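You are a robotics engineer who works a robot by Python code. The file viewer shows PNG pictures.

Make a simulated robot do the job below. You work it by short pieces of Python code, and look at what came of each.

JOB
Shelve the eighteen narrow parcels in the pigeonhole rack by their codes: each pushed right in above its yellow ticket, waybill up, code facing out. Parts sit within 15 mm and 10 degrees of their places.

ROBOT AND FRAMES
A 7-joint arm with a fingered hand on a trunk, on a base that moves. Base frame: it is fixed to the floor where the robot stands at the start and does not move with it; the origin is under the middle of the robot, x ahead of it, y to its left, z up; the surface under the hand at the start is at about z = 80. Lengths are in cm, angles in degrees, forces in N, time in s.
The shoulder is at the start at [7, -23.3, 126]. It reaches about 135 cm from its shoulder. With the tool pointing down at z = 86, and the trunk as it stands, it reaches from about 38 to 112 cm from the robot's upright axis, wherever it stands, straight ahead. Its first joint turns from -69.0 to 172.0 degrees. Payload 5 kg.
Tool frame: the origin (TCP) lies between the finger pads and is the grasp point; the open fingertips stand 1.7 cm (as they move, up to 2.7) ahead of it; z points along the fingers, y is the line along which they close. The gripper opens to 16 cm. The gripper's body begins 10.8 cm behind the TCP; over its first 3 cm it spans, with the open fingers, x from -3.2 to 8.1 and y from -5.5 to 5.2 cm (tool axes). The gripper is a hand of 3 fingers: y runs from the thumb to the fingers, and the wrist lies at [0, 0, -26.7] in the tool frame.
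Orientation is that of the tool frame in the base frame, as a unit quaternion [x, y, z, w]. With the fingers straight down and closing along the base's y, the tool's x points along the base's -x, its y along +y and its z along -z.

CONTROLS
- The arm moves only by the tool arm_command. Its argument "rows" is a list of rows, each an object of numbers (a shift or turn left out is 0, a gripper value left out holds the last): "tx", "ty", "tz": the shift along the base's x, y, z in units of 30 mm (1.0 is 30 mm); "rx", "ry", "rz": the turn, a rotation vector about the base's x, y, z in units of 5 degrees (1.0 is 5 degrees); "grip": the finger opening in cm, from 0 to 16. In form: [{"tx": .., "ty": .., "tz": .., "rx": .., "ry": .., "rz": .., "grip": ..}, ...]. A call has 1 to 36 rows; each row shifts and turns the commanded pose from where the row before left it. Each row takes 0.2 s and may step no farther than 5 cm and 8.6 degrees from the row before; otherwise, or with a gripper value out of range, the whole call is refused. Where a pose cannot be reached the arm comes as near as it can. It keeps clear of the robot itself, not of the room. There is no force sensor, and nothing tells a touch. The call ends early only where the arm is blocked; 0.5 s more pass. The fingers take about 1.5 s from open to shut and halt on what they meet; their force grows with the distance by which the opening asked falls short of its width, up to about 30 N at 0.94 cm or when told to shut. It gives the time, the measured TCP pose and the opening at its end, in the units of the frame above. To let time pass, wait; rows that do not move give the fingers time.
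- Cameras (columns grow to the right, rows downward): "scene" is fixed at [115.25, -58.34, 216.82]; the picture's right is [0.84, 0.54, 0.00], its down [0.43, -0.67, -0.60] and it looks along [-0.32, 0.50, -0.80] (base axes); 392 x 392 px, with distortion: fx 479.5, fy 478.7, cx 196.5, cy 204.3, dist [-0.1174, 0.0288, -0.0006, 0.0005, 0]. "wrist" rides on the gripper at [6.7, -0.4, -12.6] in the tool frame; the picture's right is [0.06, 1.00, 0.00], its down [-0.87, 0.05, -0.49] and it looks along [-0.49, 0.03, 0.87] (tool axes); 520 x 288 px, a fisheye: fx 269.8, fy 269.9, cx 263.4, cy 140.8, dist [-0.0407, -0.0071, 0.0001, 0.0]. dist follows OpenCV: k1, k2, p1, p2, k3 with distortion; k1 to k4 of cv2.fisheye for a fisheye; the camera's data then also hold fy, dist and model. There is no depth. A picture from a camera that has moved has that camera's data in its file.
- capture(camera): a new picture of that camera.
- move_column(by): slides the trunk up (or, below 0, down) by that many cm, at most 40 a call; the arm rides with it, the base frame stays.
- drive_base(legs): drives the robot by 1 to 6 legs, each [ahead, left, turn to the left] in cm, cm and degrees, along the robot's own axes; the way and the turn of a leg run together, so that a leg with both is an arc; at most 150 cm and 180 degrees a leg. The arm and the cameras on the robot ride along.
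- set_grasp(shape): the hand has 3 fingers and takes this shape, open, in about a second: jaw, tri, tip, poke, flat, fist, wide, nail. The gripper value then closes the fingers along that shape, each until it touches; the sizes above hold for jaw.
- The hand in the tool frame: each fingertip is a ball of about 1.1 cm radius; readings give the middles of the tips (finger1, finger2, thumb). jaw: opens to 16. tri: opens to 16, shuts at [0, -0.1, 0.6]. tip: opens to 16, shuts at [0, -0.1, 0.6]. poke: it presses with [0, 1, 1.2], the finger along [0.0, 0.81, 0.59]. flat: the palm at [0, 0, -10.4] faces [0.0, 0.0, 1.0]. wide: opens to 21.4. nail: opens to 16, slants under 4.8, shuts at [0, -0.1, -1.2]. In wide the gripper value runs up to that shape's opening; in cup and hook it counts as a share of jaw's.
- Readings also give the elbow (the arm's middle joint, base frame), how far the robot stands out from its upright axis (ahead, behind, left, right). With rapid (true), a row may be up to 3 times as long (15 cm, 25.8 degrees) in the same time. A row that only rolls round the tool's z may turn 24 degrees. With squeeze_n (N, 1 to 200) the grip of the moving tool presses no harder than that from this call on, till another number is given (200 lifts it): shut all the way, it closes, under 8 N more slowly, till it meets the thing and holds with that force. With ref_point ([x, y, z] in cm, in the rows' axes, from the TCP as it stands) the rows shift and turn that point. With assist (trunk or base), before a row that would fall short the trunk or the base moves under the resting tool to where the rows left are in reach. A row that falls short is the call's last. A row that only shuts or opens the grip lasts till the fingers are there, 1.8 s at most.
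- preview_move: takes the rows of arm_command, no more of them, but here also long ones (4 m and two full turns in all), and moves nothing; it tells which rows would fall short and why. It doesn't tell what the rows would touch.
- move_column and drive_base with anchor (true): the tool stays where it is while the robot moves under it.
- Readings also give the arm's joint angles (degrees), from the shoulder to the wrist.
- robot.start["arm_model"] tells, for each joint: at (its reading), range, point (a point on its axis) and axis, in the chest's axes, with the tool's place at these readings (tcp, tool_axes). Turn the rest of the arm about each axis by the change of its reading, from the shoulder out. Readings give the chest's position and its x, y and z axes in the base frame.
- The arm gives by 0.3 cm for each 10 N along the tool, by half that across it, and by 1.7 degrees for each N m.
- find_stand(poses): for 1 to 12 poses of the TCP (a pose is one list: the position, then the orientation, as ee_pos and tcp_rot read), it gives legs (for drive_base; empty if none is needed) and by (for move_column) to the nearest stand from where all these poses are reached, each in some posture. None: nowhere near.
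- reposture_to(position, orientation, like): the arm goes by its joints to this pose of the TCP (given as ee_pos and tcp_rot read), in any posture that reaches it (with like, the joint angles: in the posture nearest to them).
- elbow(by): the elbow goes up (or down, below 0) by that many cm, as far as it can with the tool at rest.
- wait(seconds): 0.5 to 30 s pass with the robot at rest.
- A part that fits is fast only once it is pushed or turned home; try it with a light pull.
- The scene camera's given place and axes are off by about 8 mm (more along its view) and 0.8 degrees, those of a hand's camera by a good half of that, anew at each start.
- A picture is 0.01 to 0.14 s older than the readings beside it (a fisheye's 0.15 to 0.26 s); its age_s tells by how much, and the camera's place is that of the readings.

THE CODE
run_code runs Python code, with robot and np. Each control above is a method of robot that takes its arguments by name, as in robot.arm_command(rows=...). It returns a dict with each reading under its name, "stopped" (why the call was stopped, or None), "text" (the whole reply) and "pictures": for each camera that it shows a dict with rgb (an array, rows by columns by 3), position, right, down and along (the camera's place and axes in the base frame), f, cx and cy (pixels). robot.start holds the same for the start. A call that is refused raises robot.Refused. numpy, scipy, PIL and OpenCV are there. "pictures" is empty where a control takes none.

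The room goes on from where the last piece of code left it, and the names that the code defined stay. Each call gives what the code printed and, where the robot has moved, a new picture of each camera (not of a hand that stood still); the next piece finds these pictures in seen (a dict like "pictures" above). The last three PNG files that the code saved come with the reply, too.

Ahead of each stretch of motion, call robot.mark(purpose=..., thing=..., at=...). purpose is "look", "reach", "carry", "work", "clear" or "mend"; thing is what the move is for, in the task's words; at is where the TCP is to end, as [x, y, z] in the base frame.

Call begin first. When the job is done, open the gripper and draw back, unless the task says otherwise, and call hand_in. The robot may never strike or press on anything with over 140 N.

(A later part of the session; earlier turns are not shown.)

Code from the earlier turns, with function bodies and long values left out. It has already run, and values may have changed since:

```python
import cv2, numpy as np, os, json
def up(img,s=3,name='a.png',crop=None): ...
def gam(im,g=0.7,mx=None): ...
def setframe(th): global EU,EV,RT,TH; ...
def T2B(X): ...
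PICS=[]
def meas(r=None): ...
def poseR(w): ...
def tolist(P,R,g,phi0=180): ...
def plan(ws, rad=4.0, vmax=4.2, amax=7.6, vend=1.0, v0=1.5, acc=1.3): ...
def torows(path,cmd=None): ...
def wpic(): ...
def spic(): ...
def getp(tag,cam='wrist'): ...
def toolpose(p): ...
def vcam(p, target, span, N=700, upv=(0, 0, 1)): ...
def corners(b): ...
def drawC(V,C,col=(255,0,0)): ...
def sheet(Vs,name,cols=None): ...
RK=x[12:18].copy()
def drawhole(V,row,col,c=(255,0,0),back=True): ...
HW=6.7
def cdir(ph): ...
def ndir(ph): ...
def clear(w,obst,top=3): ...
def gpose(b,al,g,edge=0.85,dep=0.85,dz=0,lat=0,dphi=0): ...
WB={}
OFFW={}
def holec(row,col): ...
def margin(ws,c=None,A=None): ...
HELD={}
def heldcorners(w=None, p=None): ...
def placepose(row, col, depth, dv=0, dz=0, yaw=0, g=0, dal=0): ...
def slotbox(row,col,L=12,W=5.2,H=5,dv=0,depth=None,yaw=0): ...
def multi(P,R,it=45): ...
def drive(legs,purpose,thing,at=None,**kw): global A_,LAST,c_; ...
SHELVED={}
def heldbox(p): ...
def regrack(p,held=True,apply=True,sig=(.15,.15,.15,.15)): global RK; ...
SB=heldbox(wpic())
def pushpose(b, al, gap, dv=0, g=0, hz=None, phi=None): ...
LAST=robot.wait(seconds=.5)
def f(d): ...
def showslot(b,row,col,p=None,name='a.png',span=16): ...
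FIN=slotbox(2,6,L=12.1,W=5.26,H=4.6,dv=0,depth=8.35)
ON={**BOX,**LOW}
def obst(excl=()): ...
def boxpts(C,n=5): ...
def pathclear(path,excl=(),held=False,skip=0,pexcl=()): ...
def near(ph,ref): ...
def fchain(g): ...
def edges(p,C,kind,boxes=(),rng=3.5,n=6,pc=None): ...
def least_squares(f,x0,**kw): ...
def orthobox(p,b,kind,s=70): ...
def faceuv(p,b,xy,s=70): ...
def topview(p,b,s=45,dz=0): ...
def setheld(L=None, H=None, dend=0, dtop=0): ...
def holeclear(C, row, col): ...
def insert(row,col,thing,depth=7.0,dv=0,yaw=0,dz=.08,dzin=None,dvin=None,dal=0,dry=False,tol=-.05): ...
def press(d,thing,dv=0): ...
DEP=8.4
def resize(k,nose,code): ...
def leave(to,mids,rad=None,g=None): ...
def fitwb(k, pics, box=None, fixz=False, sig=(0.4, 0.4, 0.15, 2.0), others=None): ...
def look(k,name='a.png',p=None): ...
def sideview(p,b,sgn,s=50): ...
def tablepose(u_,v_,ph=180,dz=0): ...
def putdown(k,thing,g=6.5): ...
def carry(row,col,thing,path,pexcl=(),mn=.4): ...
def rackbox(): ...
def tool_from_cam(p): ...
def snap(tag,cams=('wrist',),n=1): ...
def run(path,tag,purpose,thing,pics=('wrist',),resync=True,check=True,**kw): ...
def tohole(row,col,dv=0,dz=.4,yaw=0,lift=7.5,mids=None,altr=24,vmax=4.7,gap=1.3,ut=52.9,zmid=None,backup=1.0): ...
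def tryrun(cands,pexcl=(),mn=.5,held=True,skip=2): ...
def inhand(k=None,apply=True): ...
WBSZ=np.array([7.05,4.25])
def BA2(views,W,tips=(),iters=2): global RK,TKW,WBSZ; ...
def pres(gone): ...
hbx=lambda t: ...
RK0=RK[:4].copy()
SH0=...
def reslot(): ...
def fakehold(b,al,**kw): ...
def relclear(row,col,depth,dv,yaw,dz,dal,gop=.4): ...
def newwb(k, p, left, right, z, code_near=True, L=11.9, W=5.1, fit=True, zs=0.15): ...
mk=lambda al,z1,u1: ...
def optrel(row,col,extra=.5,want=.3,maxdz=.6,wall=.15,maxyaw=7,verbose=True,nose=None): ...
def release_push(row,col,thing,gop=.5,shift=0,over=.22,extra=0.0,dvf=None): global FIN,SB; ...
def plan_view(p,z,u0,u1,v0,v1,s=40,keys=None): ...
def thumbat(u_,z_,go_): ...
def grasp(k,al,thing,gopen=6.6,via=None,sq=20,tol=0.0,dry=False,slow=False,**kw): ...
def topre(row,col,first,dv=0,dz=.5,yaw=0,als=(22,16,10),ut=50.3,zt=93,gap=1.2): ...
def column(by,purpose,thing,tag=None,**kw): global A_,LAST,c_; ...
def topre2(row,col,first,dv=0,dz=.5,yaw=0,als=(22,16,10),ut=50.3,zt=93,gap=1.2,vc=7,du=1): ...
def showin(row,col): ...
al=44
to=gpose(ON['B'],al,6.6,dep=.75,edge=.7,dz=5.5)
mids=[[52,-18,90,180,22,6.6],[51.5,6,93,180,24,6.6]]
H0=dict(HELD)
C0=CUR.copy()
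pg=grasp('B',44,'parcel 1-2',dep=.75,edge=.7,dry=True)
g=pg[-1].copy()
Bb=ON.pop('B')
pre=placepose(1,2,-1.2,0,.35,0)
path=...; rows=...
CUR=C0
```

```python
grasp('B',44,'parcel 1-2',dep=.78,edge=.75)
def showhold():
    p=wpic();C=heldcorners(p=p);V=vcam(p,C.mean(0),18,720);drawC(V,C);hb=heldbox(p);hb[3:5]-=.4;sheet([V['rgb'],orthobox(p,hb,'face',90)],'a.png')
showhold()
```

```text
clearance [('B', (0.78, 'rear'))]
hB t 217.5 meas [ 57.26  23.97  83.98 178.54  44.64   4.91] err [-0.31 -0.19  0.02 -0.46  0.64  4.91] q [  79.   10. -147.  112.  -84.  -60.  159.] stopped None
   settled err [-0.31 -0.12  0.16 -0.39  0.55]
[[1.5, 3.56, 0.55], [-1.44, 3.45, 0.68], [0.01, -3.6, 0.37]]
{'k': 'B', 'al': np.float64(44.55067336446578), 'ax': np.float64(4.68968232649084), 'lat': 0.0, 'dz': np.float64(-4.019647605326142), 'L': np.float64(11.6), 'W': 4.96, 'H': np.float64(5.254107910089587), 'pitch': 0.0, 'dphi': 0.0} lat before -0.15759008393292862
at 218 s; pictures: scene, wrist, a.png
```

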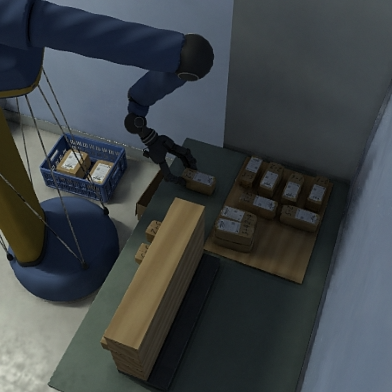

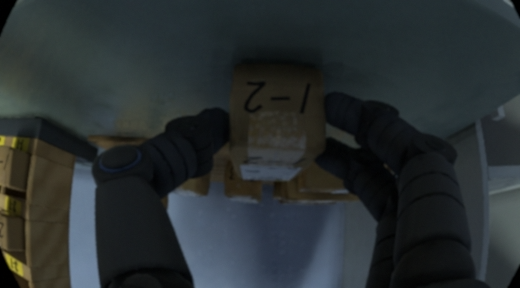

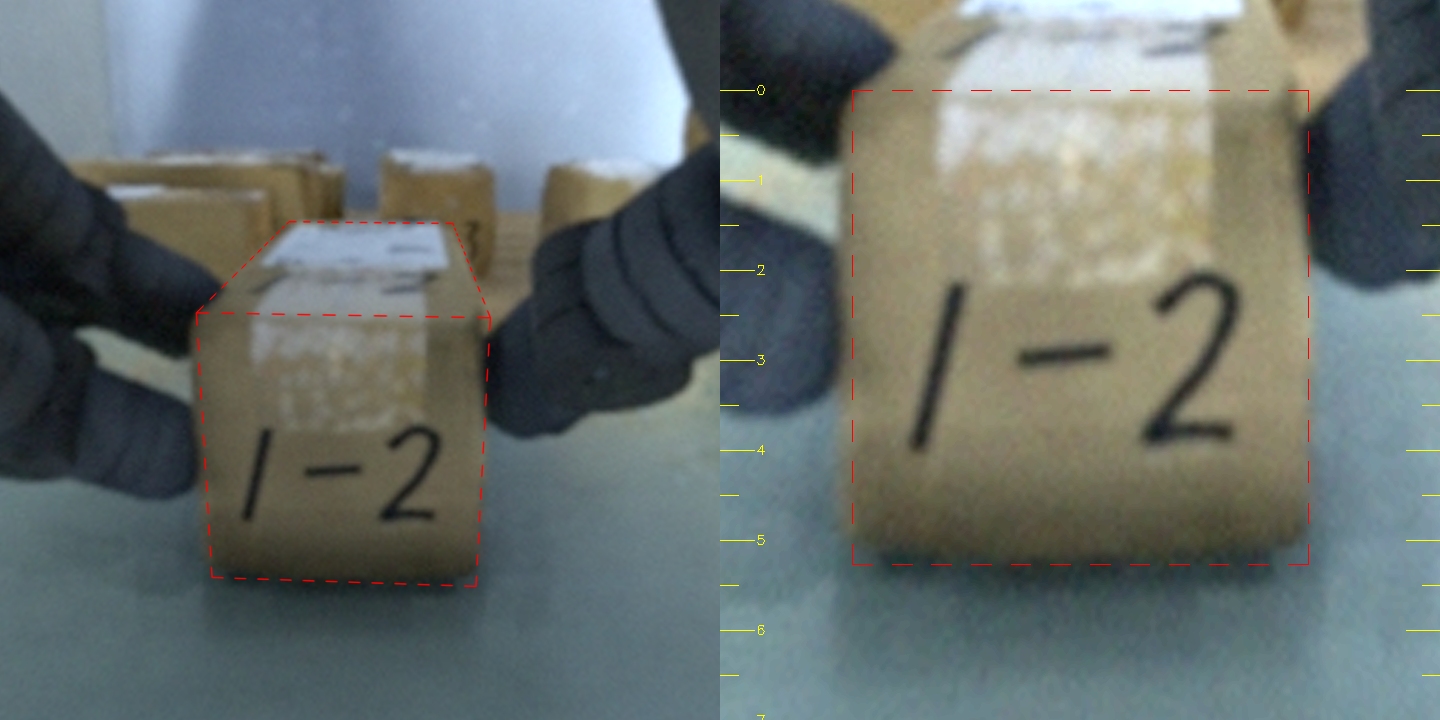

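```python
pre=placepose(1,2,-1.2,0,.35,0);g=CUR.copy();alm,zm=26,95
ws=[CUR,[g[0]-.5,g[1]-1,g[2]+5,180,42.5,0],[50.7,8,zm,180,alm,0],[50.0,-4,zm-1,180,alm,0],[50.1,pre[1]+.3,pre[2]+.3,180.3,42,0],pre]
path=plan(ws,rad=[3,7,7,2],vmax=4.2,amax=7.5);path[:,5]=0
path=tryrun([path],mn=.9,skip=1)
carry(1,2,'parcel 1-2',path)
```

```text
clearance [('1-1', (1.19, 'parcel')), ('rack', (1.2, 'parcel')), ('2-1', (1.62, 'parcel')), ('table', (1.84, 'parcel')), ('1-3', (2.77, 'parcel'))]
14 every row is in reach
fingertips at the last pose, as now bent (base frame): [[54.3, -0.5, 87.7], [56.4, 0.0, 89.8], [56.7, -7.2, 88.9]]
14 rows
clearance [('1-1', (1.19, 'parcel')), ('rack', (1.2, 'parcel')), ('2-1', (1.62, 'parcel')), ('table', (2.62, 'parcel')), ('1-3', (2.77, 'parcel'))]
piB t 222.4 meas [ 53.69 -14.9   89.17 180.46  44.56   4.9 ] err [-0.    0.21 -0.13  0.12  0.01  4.9 ] q [  52.   79. -139.  127.   65.  -56.  -17.] stopped None
   settled err [ 0.1   0.19 -0.06  0.19  0.01]
[[1.5, 3.56, 0.55], [-1.44, 3.45, 0.68], [0.02, -3.52, 0.41]]
rack shift [-0.02  0.18  0.07  0.02  0.4 ] sd [0.04 0.02 0.01 0.11] n 9 med 0.33 -> [ 65.43 -25.84  84.     0.36]
at 222 s; pictures: scene, wrist, a.png
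```

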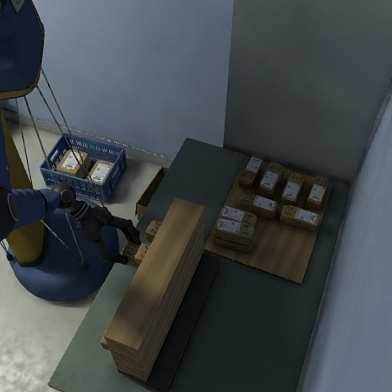

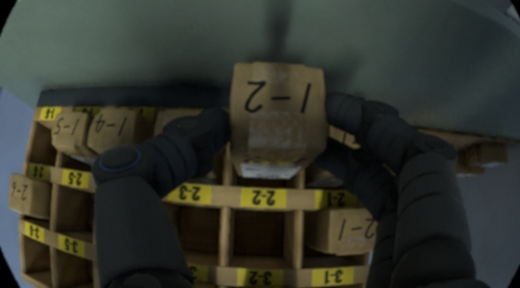

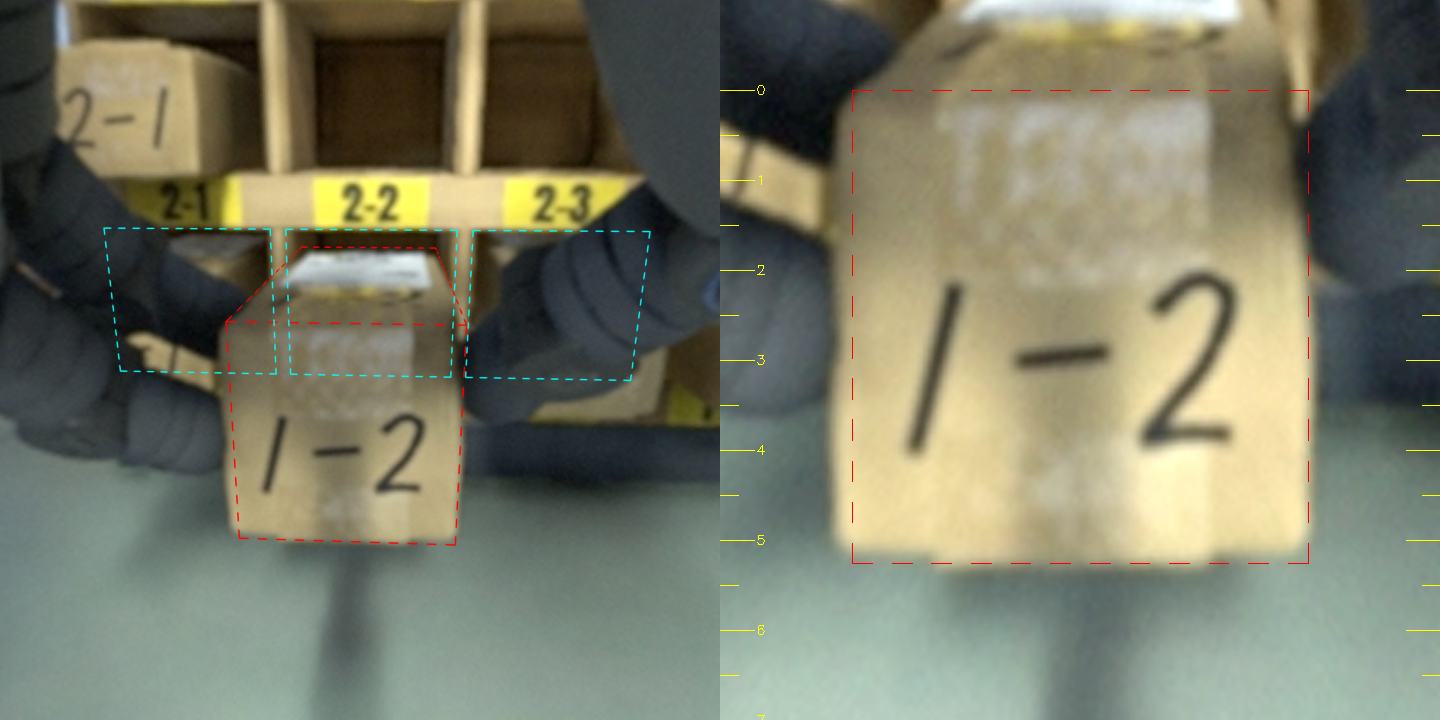

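```python
H1=dict(HELD);inhand();print(H1,HELD)
rackbox();reslot()
p=wpic();C=heldcorners(p=p);V=vcam(p,C[[0,1,2,3]].mean(0),10,900);drawC(V,C);drawhole(V,1,2,(0,255,255),False)
p2=getp('inj');V2=vcam(p2,T2B(holec(1,2)+[-3,0,2]),24,900)
for k in ('1-1','2-1','1-4'): drawC(V2,corners(SHELVED[k]))
sheet([V['rgb'],V2['rgb']],'a.png')
V3=vcam(p,T2B(holec(1,2)+[-3,0,2]),34,1100)
for k in ('1-1','2-1','1-3','1-4'): drawC(V3,corners(SHELVED[k]))
sheet([V3['rgb']],'b.png')
```

```text
at grip: waybill along/lat/z/yaw [ 0.19  0.09  0.   -0.72] size [6.95 4.25] edges [7 8 8 8]
since grip: nose-down, yaw, dx,dy,dz [ 1.24 -0.04  0.02  0.01  0.01] edges [7 8 8 8]
in hand: yaw -0.36 lat at TCP 0.13 waybill centre [6.74 0.09 1.1 ] model top 1.23 model centre 6.89
{'k': 'B', 'al': np.float64(44.55067336446578), 'ax': np.float64(4.68968232649084), 'lat': 0.0, 'dz': np.float64(-4.019647605326142), 'L': np.float64(11.6), 'W': 5.0600000000000005, 'H': np.float64(5.254107910089587), 'pitch': 0.0, 'dphi': 0.0} {'k': 'B', 'al': np.float64(44.55067336446578), 'ax': np.float64(4.518162378618537), 'lat': np.float64(-0.10513284036357777), 'dz': np.float64(-4.006970405272035), 'L': np.float64(11.6), 'W': 5.0600000000000005, 'H': np.float64(5.254107910089587), 'pitch': np.float64(1.2390599019631794), 'dphi': np.float64(-0.36322913257160927)}
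at 222 s; pictures: a.png, b.png
```

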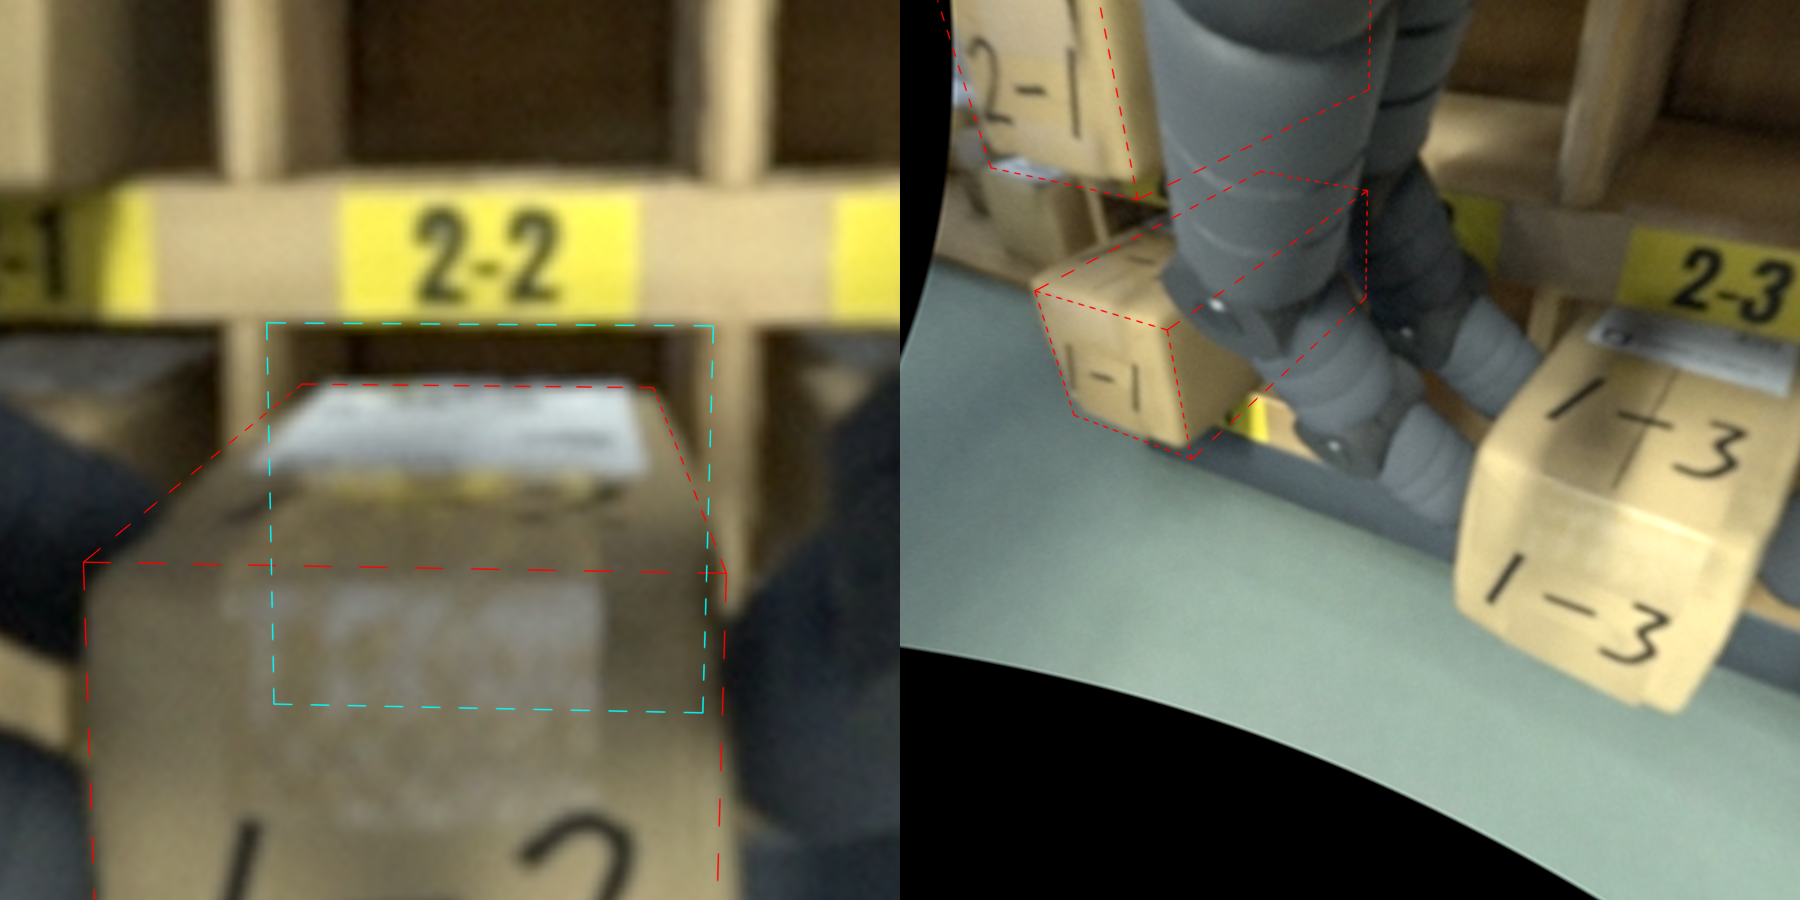

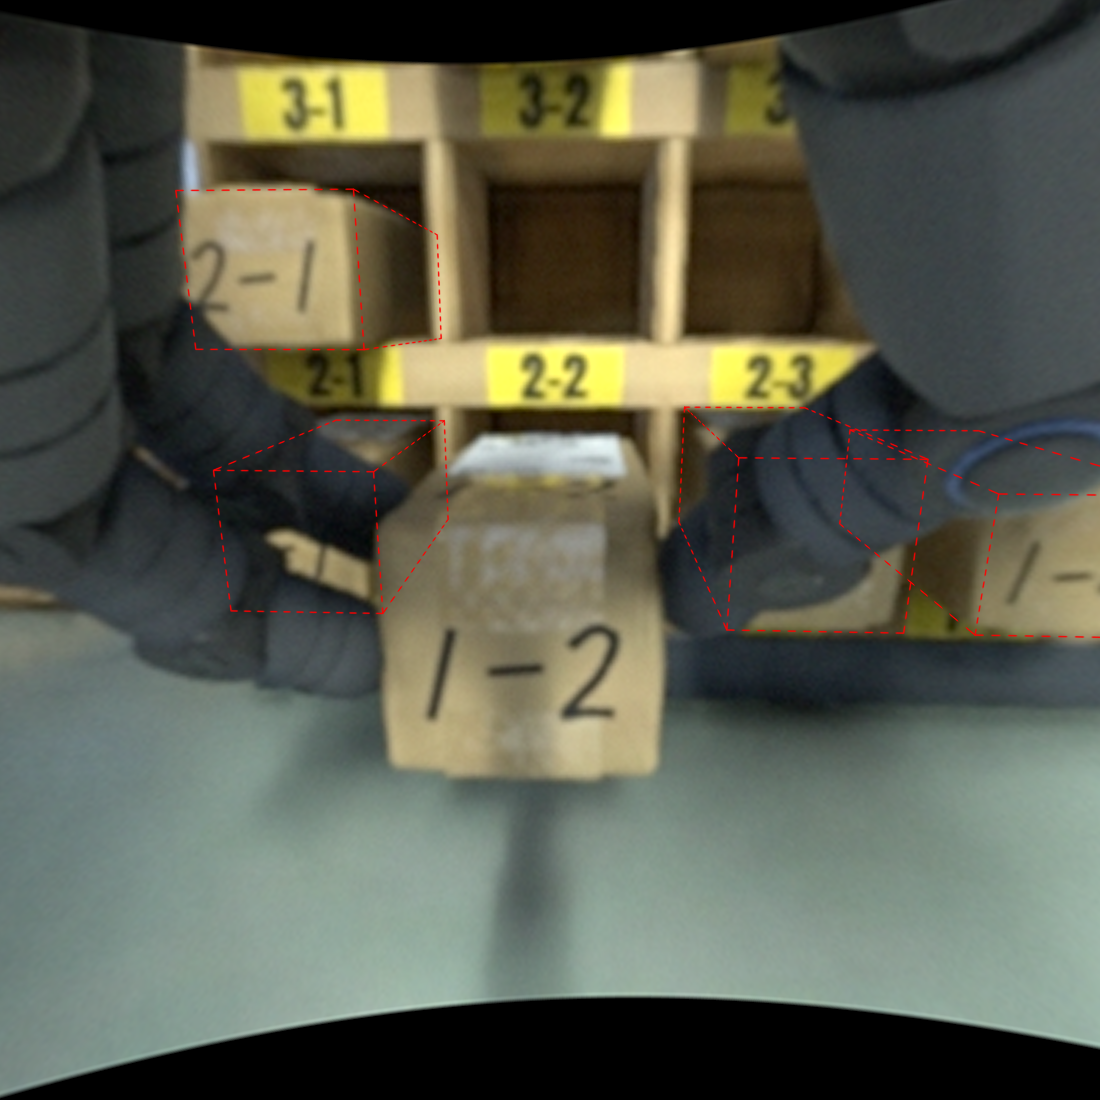

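```python
print(SH0);s=list(SH0['1-3']);s[5]=-.35;SH0['1-3']=tuple(s);reslot()
HELD['W']=5.15;HELD['H']=5.3;HELD['dz']-=.05
for ex in (.4,.15,-.1,-.4): o=optrel(1,2,extra=ex,wall=.2,want=.3,maxdz=.4)
```

```text
{'2-6': (2, 6, 12.0, 5.26, 4.75, 0.1), '1-5': (1, 5, 11.9, 5.3, 4.05, 0), '2-1': (2, 1, 12.05, 4.85, 4.15, 0.35), '1-1': (1, 1, 11.9, 4.85, 4.5, 0.35), '3-2': (3, 2, 11.9, 4.85, 5.0, 0.3), '3-3': (3, 3, np.float64(11.7), 5.1000000000000005, np.float64(4.190139566372778), 0.3557436707675708), '1-4': (1, 4, np.float64(12.8), 5.45, np.float64(4.208538081184145), -0.5735488229970528), '1-3': (1, 3, np.float64(12.75), 5.15, 5.15, -0.5602997998481664)}
1-2 depth 6.20 dv,yaw,dz,dal [ 0.2  -4.47  0.28  0.49] nose -0.46 clear {'2-1': 0.07, '1-1': 0.06, '1-3': 0.09} gaps [0.58 0.5  0.28 0.38]
1-2 depth 5.95 dv,yaw,dz,dal [ 0.13 -4.4   0.38  0.49] nose -0.51 clear {'2-1': 0.18, '1-1': 0.16, '1-3': 0.17} gaps [0.65 0.46 0.38 0.29]
1-2 depth 5.70 dv,yaw,dz,dal [-0.05 -5.37  0.38  0.43] nose -0.84 clear {'2-1': 0.28, '1-1': 0.25, '1-3': 0.26} gaps [0.84 0.2  0.38 0.29]
1-2 depth 5.40 dv,yaw,dz,dal [-0.04 -4.33  0.36 -0.59] nose -0.67 clear {'2-1': 0.46, '1-1': 0.29, '1-3': 0.29} gaps [0.82 0.33 0.3  0.36]
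at 222 s; pictures: none, as the robot has not moved
```

```python
o=optrel(1,2,extra=.12,wall=.25,want=.3,maxdz=.33)
insert(1,2,'parcel 1-2',dzin=.35,**o);showin(1,2)
```

```text
code80:10: OptimizeWarning: Initial guess is not within the specified bounds
  best=min((minimize(cost,x0,method='Powell',bounds=[(-1,1),(-maxyaw,maxyaw),(0.05,maxdz),(-5,0.5)],options=dict(xtol=.02,ftol=.003)) for x0 in ([0,0,.2,0],[.4,-4,.4,-2],[-.4,4,.4,-2])),key=lambda s:s.fun)
1-2 depth 5.92 dv,yaw,dz,dal [ 0.   -5.26  0.29  0.49] nose -0.77 clear {'2-1': 0.2, '1-1': 0.16, '1-3': 0.18} gaps [0.78 0.25 0.29 0.38]
hole gaps L,R,floor,ceil [0.77 0.25 0.29 0.36]
clearance [('2-1', (0.21, 'front')), ('1-1', (0.28, 'front')), ('1-3', (0.32, 'thumb')), ('table', (5.02, 'parcel'))]
open [(0.14, '1-1', 'front'), (0.16, '1-3', 'thumb'), (0.2, '2-1', 'front'), (0.48, '1-1', 'rear')]
inB t 224.0 meas [ 60.94 -14.63  89.18 175.35  46.6    4.9 ] err [ 0.   -0.01 -0.13 -0.11  0.32  4.9 ] q [  46.   81. -121.  124.   49.  -60.   -5.] stopped None
   settled err [-0.07 -0.24 -0.06 -0.03  0.24]
at 224 s; pictures: scene, wrist, a.png
```

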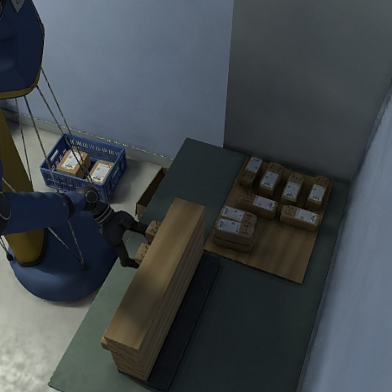

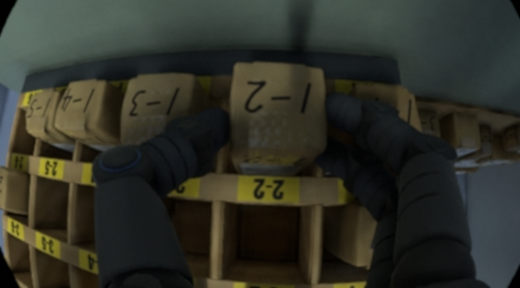

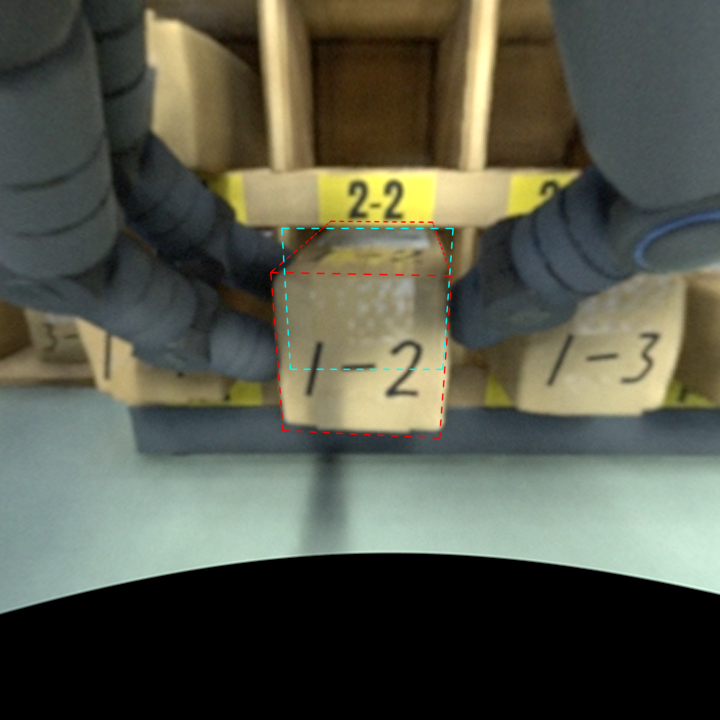

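```python
def rp_plan(row,col,gop=.5,over=.22,extra=0.0,dvf=None,alp=None,dph=0,back=.8,gap=.75,sb=None,gp=None):
    if sb is None:
        sb=heldbox(wpic());sb[3:5]-=.4;fl=holec(row,col)[2];sb[5]=fl;sb[6]=fl+HELD['H'];sb[2]=near(sb[2],180)
    fl=sb[5]
    go_=HELD['W']+gop;w0=CUR.copy();w0[5]=go_;w1=w0.copy();ph0=180+RK[3];al=CUR[4] if alp is None else alp;gp=go_ if gp is None else gp
    psi=np.radians(sb[2]-ph0);e=-cdir(sb[2]);nose=np.array([sb[0],sb[1],fl])+e*sb[3]/2;d=nose-holec(row,col)
    depth=-d@cdir(ph0);t=(DEP-depth-sb[4]/2*abs(np.sin(psi)))/np.cos(psi);n=-(d+e*t)@ndir(ph0)
    n=float(np.clip(n,-(HW-sb[4])/2,(HW-sb[4])/2)) if dvf is None else dvf
    b1=sb.copy();b1[:2]+=e[:2]*t;FIN=slotbox(row,col,HELD['L'],HELD['W'],HELD['H'],n)
    pp=pushpose(sb,al,gap,g=gp,phi=ph0+dph)
    tip=RT.T@poseR(w1)@np.array([-1.5,1.1+go_/2,.6])+w1[:3];en=np.array([sb[0],sb[1],0])+cdir(sb[2])*sb[3]/2
    a=w1.copy();a[:3]+=cdir(w0[3])*((en-tip)[:2]@cdir(w0[3])[:2]+1.1+back)
    p1=plan([w1,a,pp],rad=.8,vmax=1.8,amax=6,vend=.7,v0=.7,acc=.6)
    pe=pushpose(FIN,al,-over,g=gp,dv=.12+extra,phi=ph0+dph)
    p2=plan([pp,pushpose(b1,al,-.1,g=gp,phi=ph0+dph),pe] if abs(psi)>np.radians(2.5) else [pp,pe],rad=.35,vmax=.9,vend=.25,v0=.6,acc=.3)
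    ob={**obst(),'own':sb};print('depth',round(depth,2),'yaw',round(np.degrees(psi),1),'final dv',round(n,2),'back',min(clear(w,ob,1)[0] for w in np.vstack([w1,p1])),'push',min(clear(w,obst(),1)[0] for w in p2),len(p1),len(p2))
    return dict(row=row,col=col,sb=sb,FIN=FIN,n=n,p1=np.vstack([w0,w1,p1]),p2=p2)
def rp_rel(R_,thing):
    global SB,BASE
    SB=R_['sb'];run(R_['p1'],'rel'+HELD['k'],'clear',thing,resync=False,pics=('wrist',));BASE=tolist(*meas(),0,CUR[3])[:5]-CUR[:5]
def rp_push(R_,thing):
    global FIN
    row,col,sb,FIN=R_['row'],R_['col'],R_['sb'],R_['FIN']
    run(R_['p2'],'pu'+HELD['k'],'work',thing,resync=False,pics=('wrist',))
    dd=tolist(*meas(),0,CUR[3])[:5]-CUR[:5]-BASE;print('give',dd,LAST['fingertips'])
    SH0[f'{row}-{col}']=(row,col,HELD['L'],HELD['W'],HELD['H'],R_['n']);reslot();Vs=[]
    for t_,b in (('in',None),('rel',sb),('pu',FIN)):
        p=getp(t_+HELD['k']);C=heldcorners(p=p) if b is None else corners(b);V=vcam(p,C[[0,1,4,5]].mean(0),15,600);drawC(V,C);drawhole(V,row,col,(0,255,255),False);Vs.append(V)
    sheet(Vs,'a.png')
for alp,dph in ((46,0),(46,8),(46,-8),(36,0),(36,8),(36,-8),(30,-6),(30,6)):
    print(alp,dph,end=' ');R_=rp_plan(1,2,gop=.35,alp=alp,dph=dph,back=1.2,gap=1.1)
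```

```text
46 0 depth 5.81 yaw -5.3 final dv -0.77 back (0.06, 'own', 'thumb') push (-0.31, '1-3', 'thumb') 8 7
46 8 depth 5.81 yaw -5.3 final dv -0.77 back (0.06, 'own', 'thumb') push (-1.39, '1-3', 'thumb') 8 7
46 -8 depth 5.81 yaw -5.3 final dv -0.77 back (0.06, 'own', 'thumb') push (0.72, '1-3', 'thumb') 7 7
36 0 depth 5.81 yaw -5.3 final dv -0.77 back (0.06, 'own', 'thumb') push (-0.14, '1-3', 'thumb') 8 7
36 8 depth 5.81 yaw -5.3 final dv -0.77 back (0.06, 'own', 'thumb') push (-1.22, '1-3', 'thumb') 8 7
36 -8 depth 5.81 yaw -5.3 final dv -0.77 back (0.06, 'own', 'thumb') push (0.89, '1-3', 'thumb') 7 7
30 -6 depth 5.81 yaw -5.3 final dv -0.77 back (0.06, 'own', 'thumb') push (0.72, '1-3', 'thumb') 8 7
30 6 depth 5.81 yaw -5.3 final dv -0.77 back (0.06, 'own', 'thumb') push (-0.87, '1-3', 'thumb') 8 7
at 224 s; pictures: none, as the robot has not moved
```

```python
R_=rp_plan(1,2,gop=.4,alp=43,dph=-9,back=1.2,gap=1.1,dvf=-.5)
rp_rel(R_,'parcel 1-2')
p=wpic();C=corners(R_['sb']);V=vcam(p,C[[0,1,4,5]].mean(0),20,900);drawC(V,C);drawhole(V,1,2,(0,255,255),False);sheet([V['rgb']],'a.png')
```

```text
depth 5.81 yaw -5.3 final dv -0.5 back (0.08, 'own', 'thumb') push (0.91, '1-3', 'thumb') 7 7
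relB t 226.8 meas [ 55.27 -18.01  87.02 171.27  43.21   5.48] err [-0.09 -0.13 -0.05 -0.09  0.21 -0.07] q [  40.   80. -122.  124.   54.  -62.   -4.] stopped None
   settled err [-0.01 -0.18 -0.05 -0.01  0.1 ]
at 227 s; pictures: scene, wrist, a.png
```

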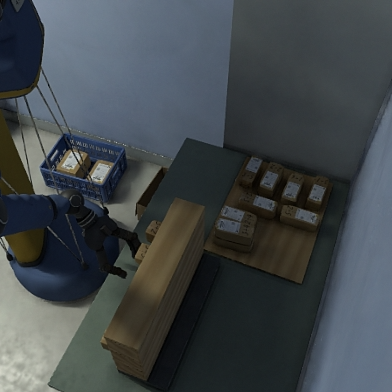

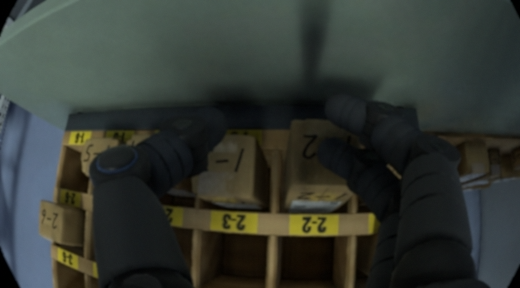

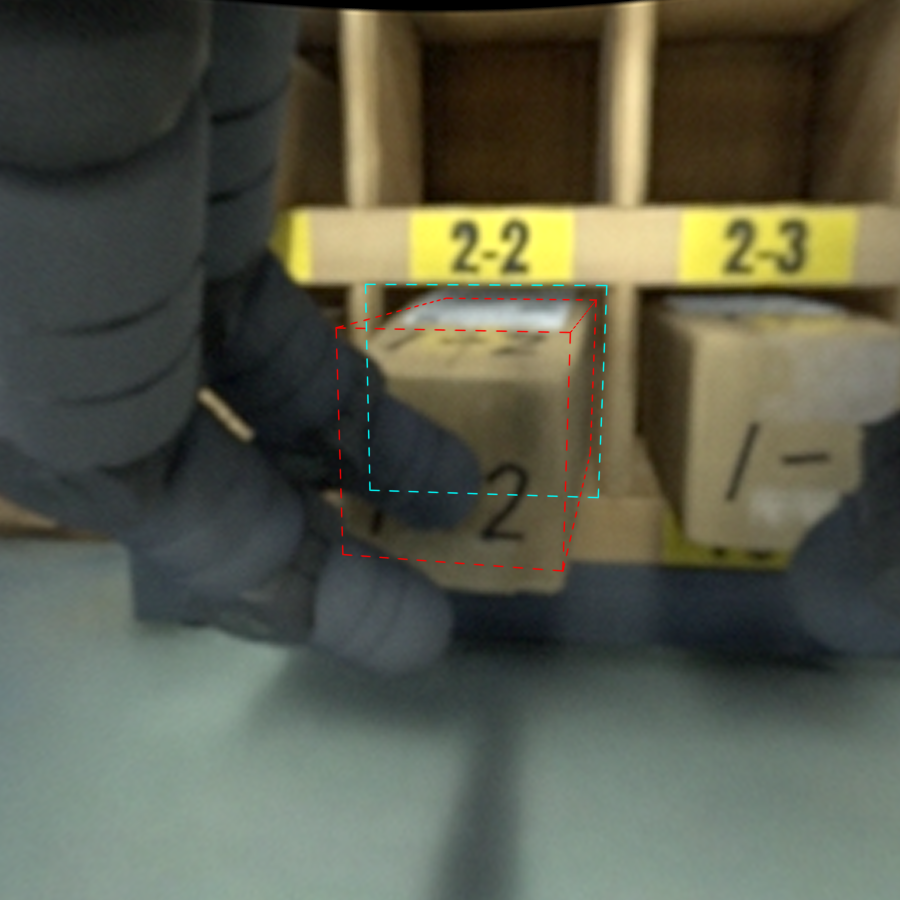

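```python
p2=R_['p2'].copy();tr=p2[:,0]-CUR[0];print(tr)
p2[:,2]+=np.clip((tr-.5)/1.8,0,1)*.8;R_['p2']=p2;print(p2,min(clear(w,obst(),1)[0] for w in p2))
rp_push(R_,'parcel 1-2')
```

```text
[0.49 1.23 1.98 2.72 3.41 3.75 3.87]
[[ 55.86 -17.94  87.07 171.36  43.     5.55]
 [ 56.6  -18.02  87.39 171.36  43.     5.55]
 [ 57.34 -18.1   87.72 171.36  43.     5.55]
 [ 58.08 -18.18  87.87 171.36  43.     5.55]
 [ 58.78 -18.28  87.87 171.36  43.     5.55]
 [ 59.12 -18.57  87.87 171.36  43.     5.55]
 [ 59.24 -18.74  87.87 171.36  43.     5.55]] (0.91, '1-3', 'thumb')
puB t 228.6 meas [ 58.63 -18.87  87.82 171.84  42.95   5.49] err [-0.61 -0.13 -0.05  0.49 -0.05 -0.06] q [  43.   84. -119.  123.   39.  -60.    6.] stopped None
   settled err [-0.52 -0.16 -0.    0.71 -0.1 ]
give [-0.51  0.02  0.04  0.72 -0.2 ] [[1.53, 3.82, 0.7], [-1.54, 3.65, 0.52], [-0.05, -4.0, 0.51]]
at 229 s; pictures: scene, wrist, a.png
```

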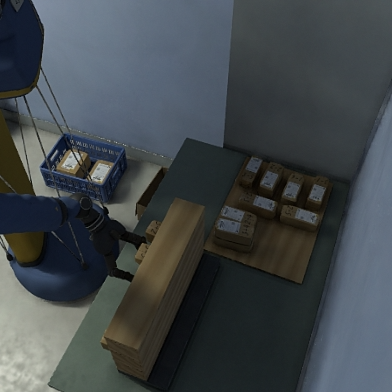

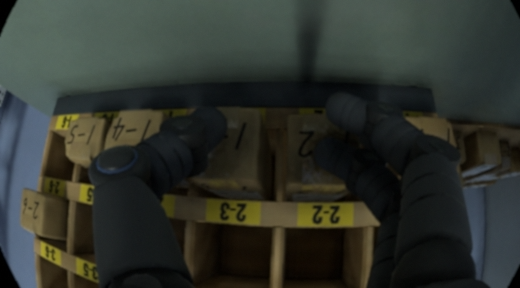

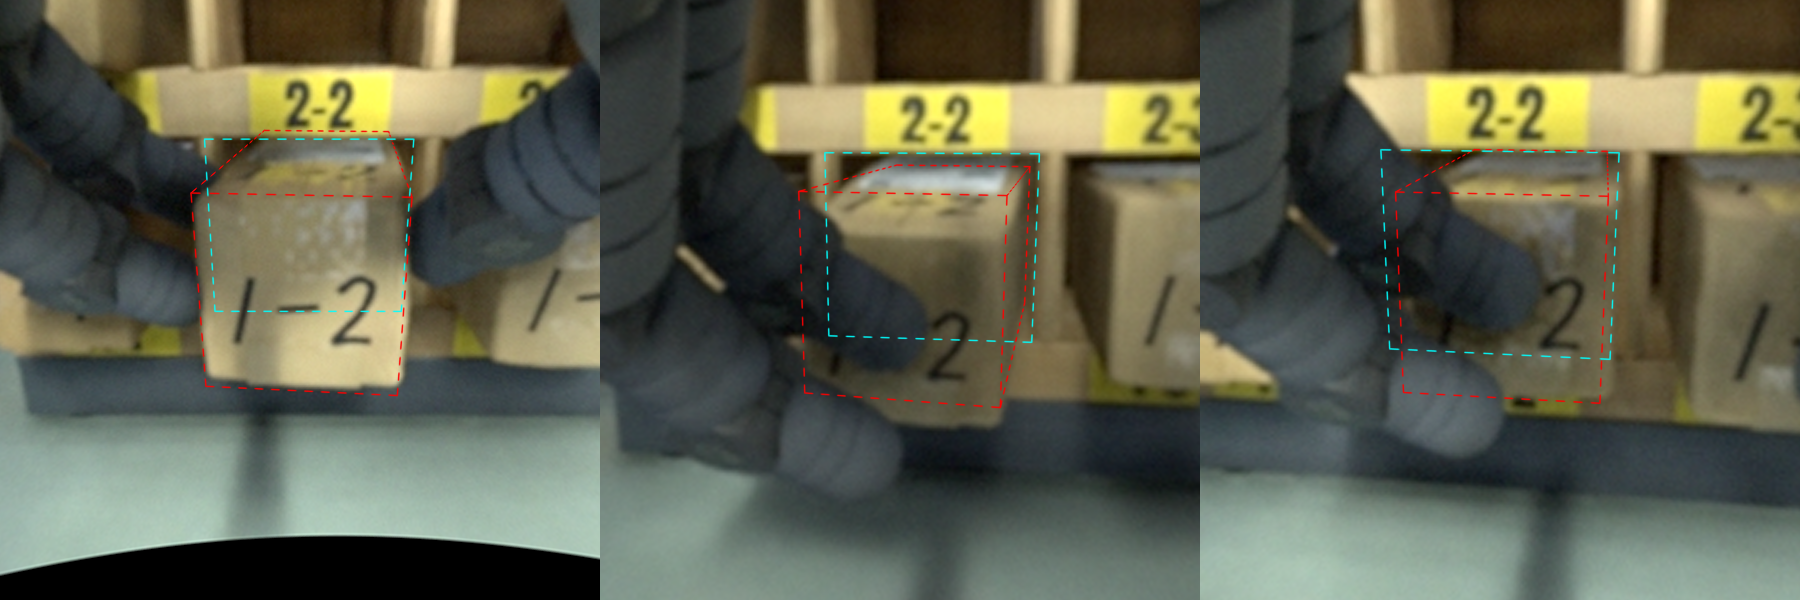

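```python
s=list(SH0['1-2']);s[2]=11.85;SH0['1-2']=tuple(s)
RK[:4]=RK0;rackbox();reslot()
tags=[]
for i,p in enumerate(PICS):
    if p.get('cam')=='wrist' and 'ee' in p:
        try:
            P,R=toolpose(p);w=tolist(P,R,0,90)
            if w[0]>66 and w[1]>-3: print(i,p['tag'],w[:5])
        except Exception as e: pass
```

```text
9 way2 [ 78.79  20.99 103.1  180.18   7.98]
11 preE [ 81.65  21.05  94.23 176.72  34.76]
12 preE [ 81.65  21.05  94.23 176.72  34.76]
13 gE [ 81.21  21.05  89.   176.76  40.11]
14 hE [ 81.22  21.06  89.   176.77  39.89]
32 preD [103.54  30.06  93.89 265.98  32.57]
33 hD [103.36  29.84  88.51 267.25  33.06]
41 preB [86.3  33.41 95.29 84.51  3.13]
42 hB [86.58 34.14 90.39 85.1   2.93]
46 preC [ 93.85  28.45  93.59 262.53  32.9 ]
47 hC [ 94.27  28.8   87.84 261.41  29.09]
53 wayF [ 84.04  21.87  98.91 179.8    5.97]
55 preF [ 96.01  21.13  94.77 180.73  29.95]
56 hF [ 96.44  20.96  88.96 180.85  30.1 ]
63 preJ [102.35   6.44  95.83 -78.88  22.4 ]
64 hJ [102.18   6.45  90.14 -78.79  21.78]
72 preI [93.49 11.06 93.59 88.58 21.74]
73 hI [93.76 10.88 88.43 88.63 21.97]
80 prej [100.87  14.24  90.69  98.64  17.93]
81 hj [101.82   8.91  85.51  98.48   6.37]
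82 dnj [104.46   8.75  85.4   93.43   5.89]
83 relj [104.52   8.85  85.48  93.47   5.92]
85 prei [93.28 11.28 89.94 89.21 22.28]
86 nudG [93.09 11.49 86.33 89.77 21.97]
87 hi [93.61 11.22 84.29 89.78 21.96]
93 wayj2 [104.32  13.8  106.06  93.11  21.88]
94 prej2 [104.25  13.86  90.91  93.27  21.96]
95 hj [104.15  10.45  85.15  97.02  22.25]
at 229 s; pictures: none, as the robot has not moved
```

```python
ims=[]
for t in ('wayF','preF','preB','preC'):
    ims.append(plan_view(getp(t),85.6,72,112,12,46,s=22,keys=('b','c','d','e','f','A')))
sheet(ims[:2],'a.png');sheet(ims[2:],'b.png')
sp=[p for p in PICS if p['cam']=='scene'][-1]
up(gam(spic()['rgb'][140:290,190:340]),6,'c.png')
```

```text
at 229 s; pictures: a.png, b.png, c.png
```

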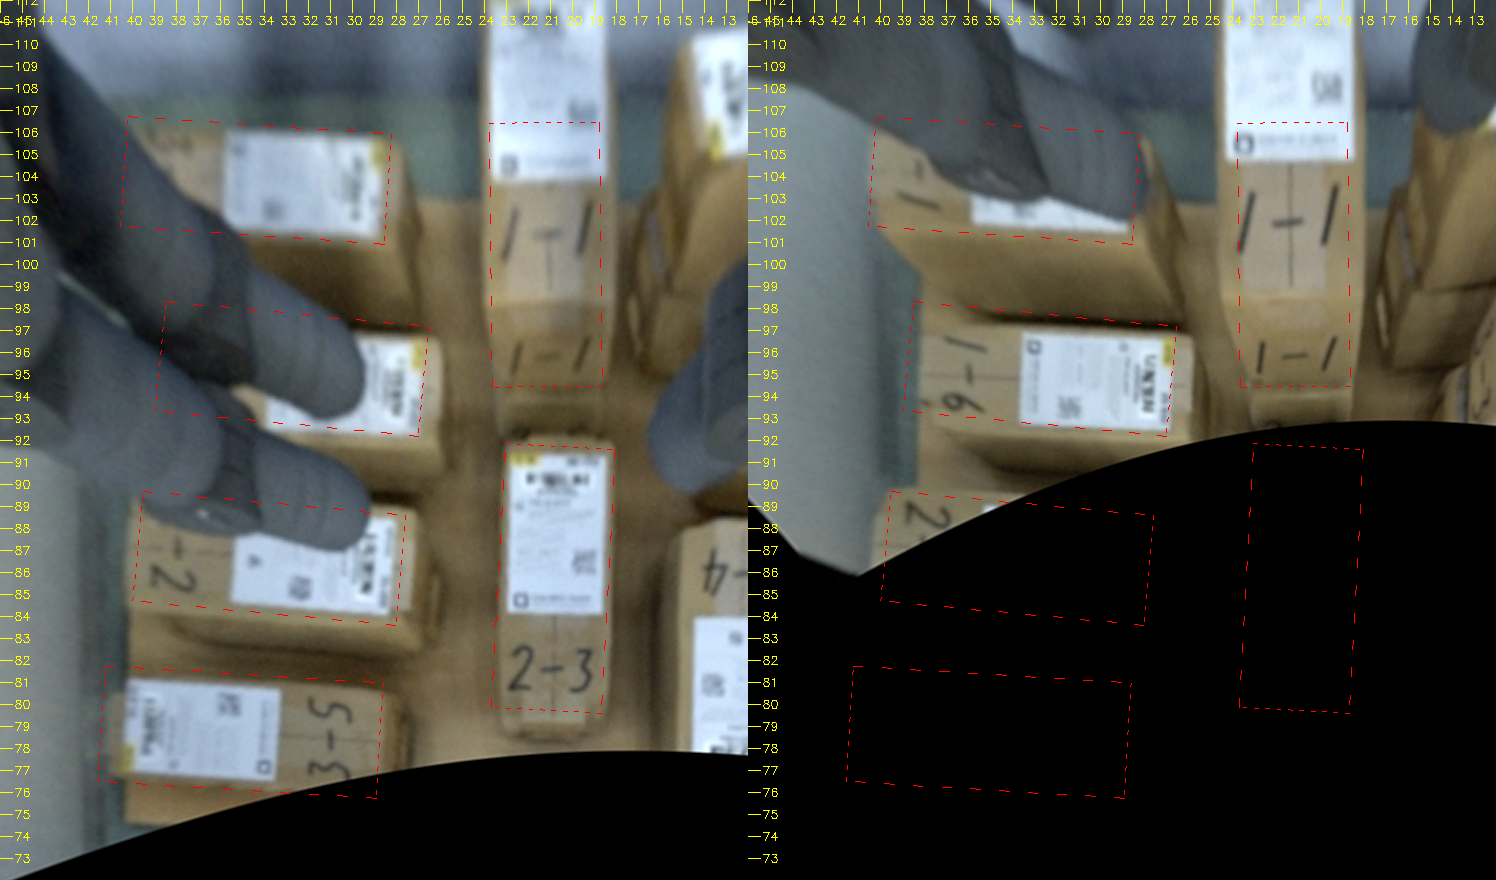

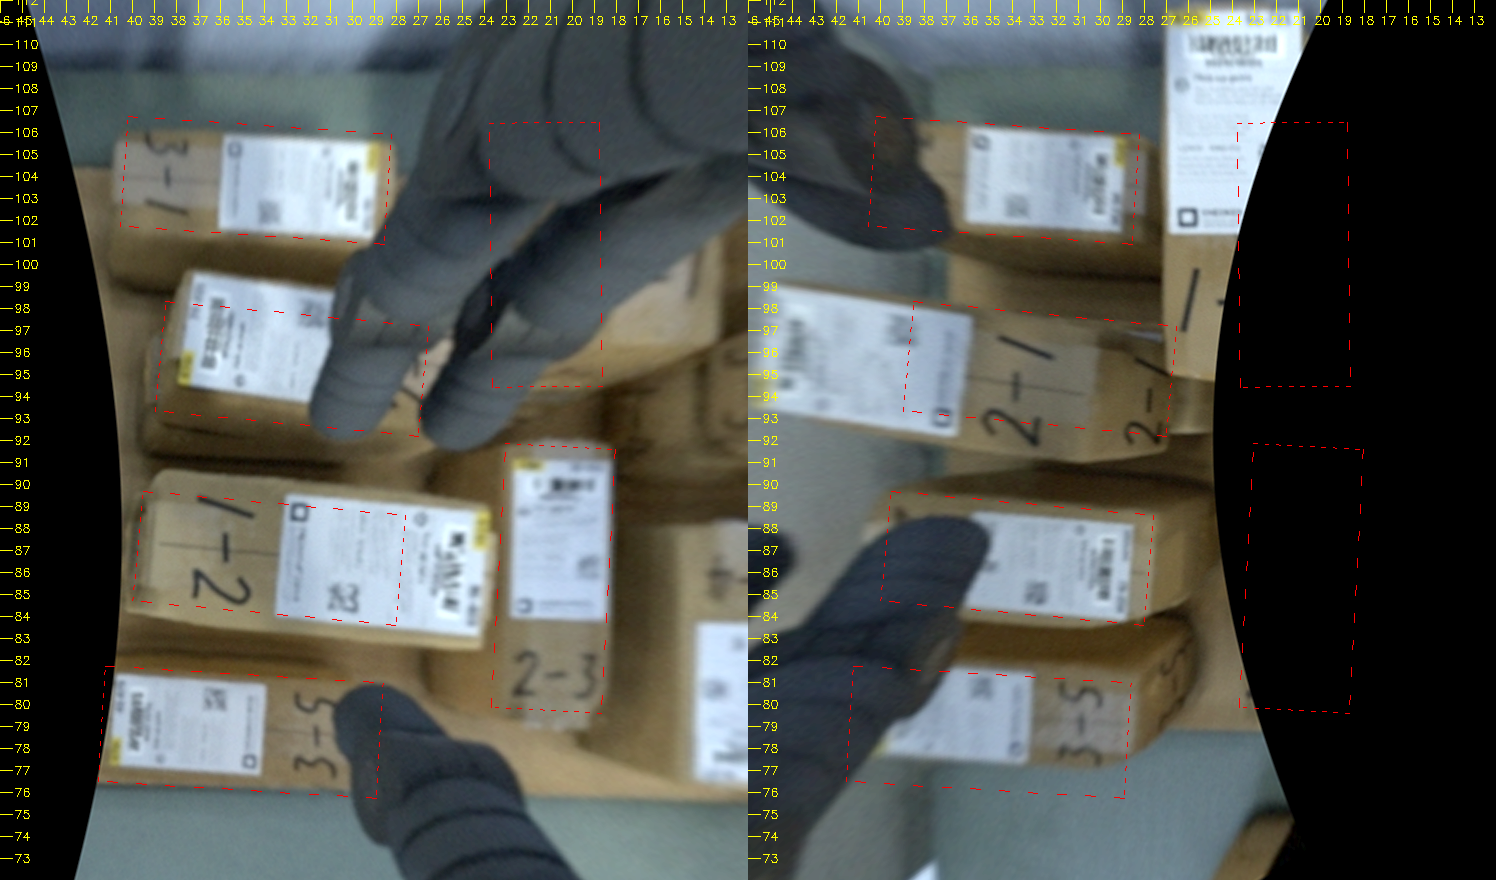

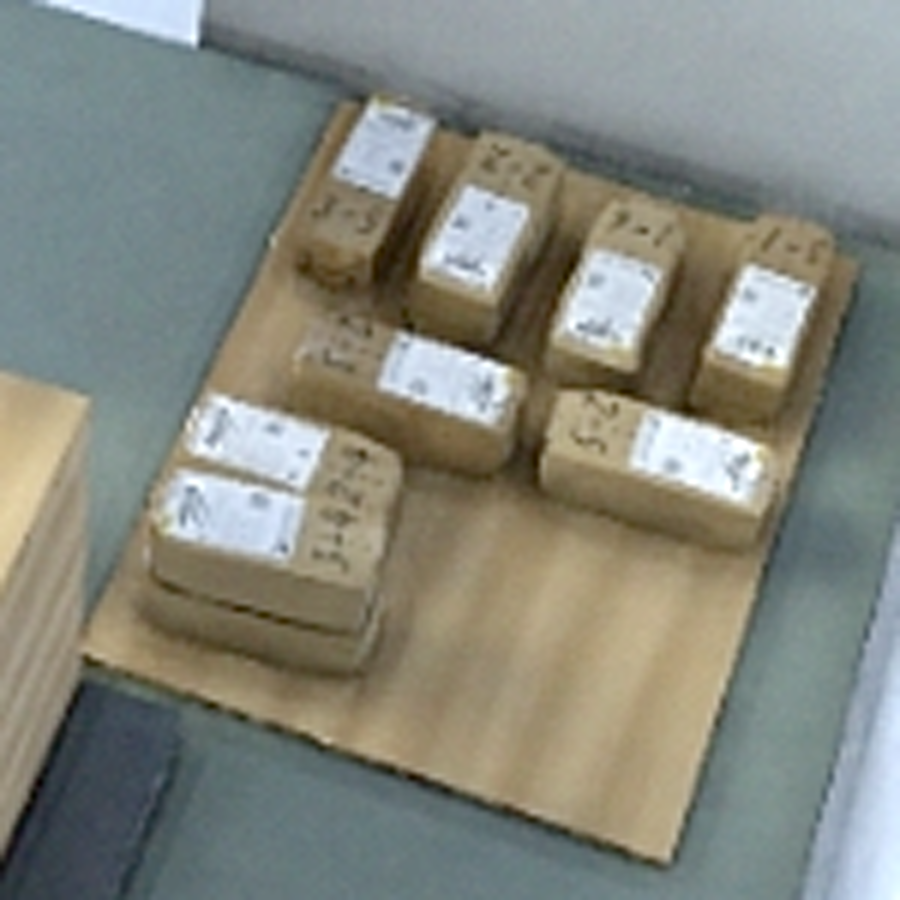

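```python
ini={'d':([103.55,32.55,85.5,86.5],['wayF','preB','preC']),'c':([94.9,29.95,85.1,87],['preF','wayF','hF']),'b':([86.4,31.95,85.85,85],['wayF','preC','hC']),'e':([87.55,20.7,85.85,178],['wayF','preB'])}
for k,(w,ts) in ini.items():
    WB[k]=np.r_[w,WBSZ];ON[k][2]=w[3];OFFW[k]=2.1
    fitwb(k,[getp(t) for t in ts],sig=(.6,.6,.4,4),others={'x':np.array([0,0,0,1,1,0,1.])});print(ON[k])
ims=[]
for k,ts in (('d',['preB','wayF']),('c',['preF','hF']),('b',['wayF','preC']),('e',['wayF','preB'])):
    for t in ts: ims.append(topview(getp(t),ON[k]))
sheet(ims[:4],'a.png');sheet(ims[4:],'b.png')
```

```text
waybill d shift [ 0.17 -0.09  0.11  0.68] sd [0.04 0.02 0.03 0.74] n 79 med 1.23
[103.82  34.56  87.18  12.     5.    80.9   85.61]
waybill c shift [-0.09  0.51  0.18  0.26] sd [0.05 0.04 0.05 0.65] n 66 med 1.28
[94.91 32.55 87.26 12.    5.   80.9  85.28]
waybill b shift [-0.   -0.3   0.05 -0.07] sd [0.02 0.03 0.03 0.46] n 57 med 0.45
[86.59 33.74 84.93 12.    5.   80.9  85.9 ]
waybill e shift [-0.04  0.04  0.02  0.99] sd [0.02 0.02 0.03 0.51] n 65 med 0.68
[ 85.41  20.78 178.99  12.     5.    80.9   85.87]
at 229 s; pictures: a.png, b.png
```

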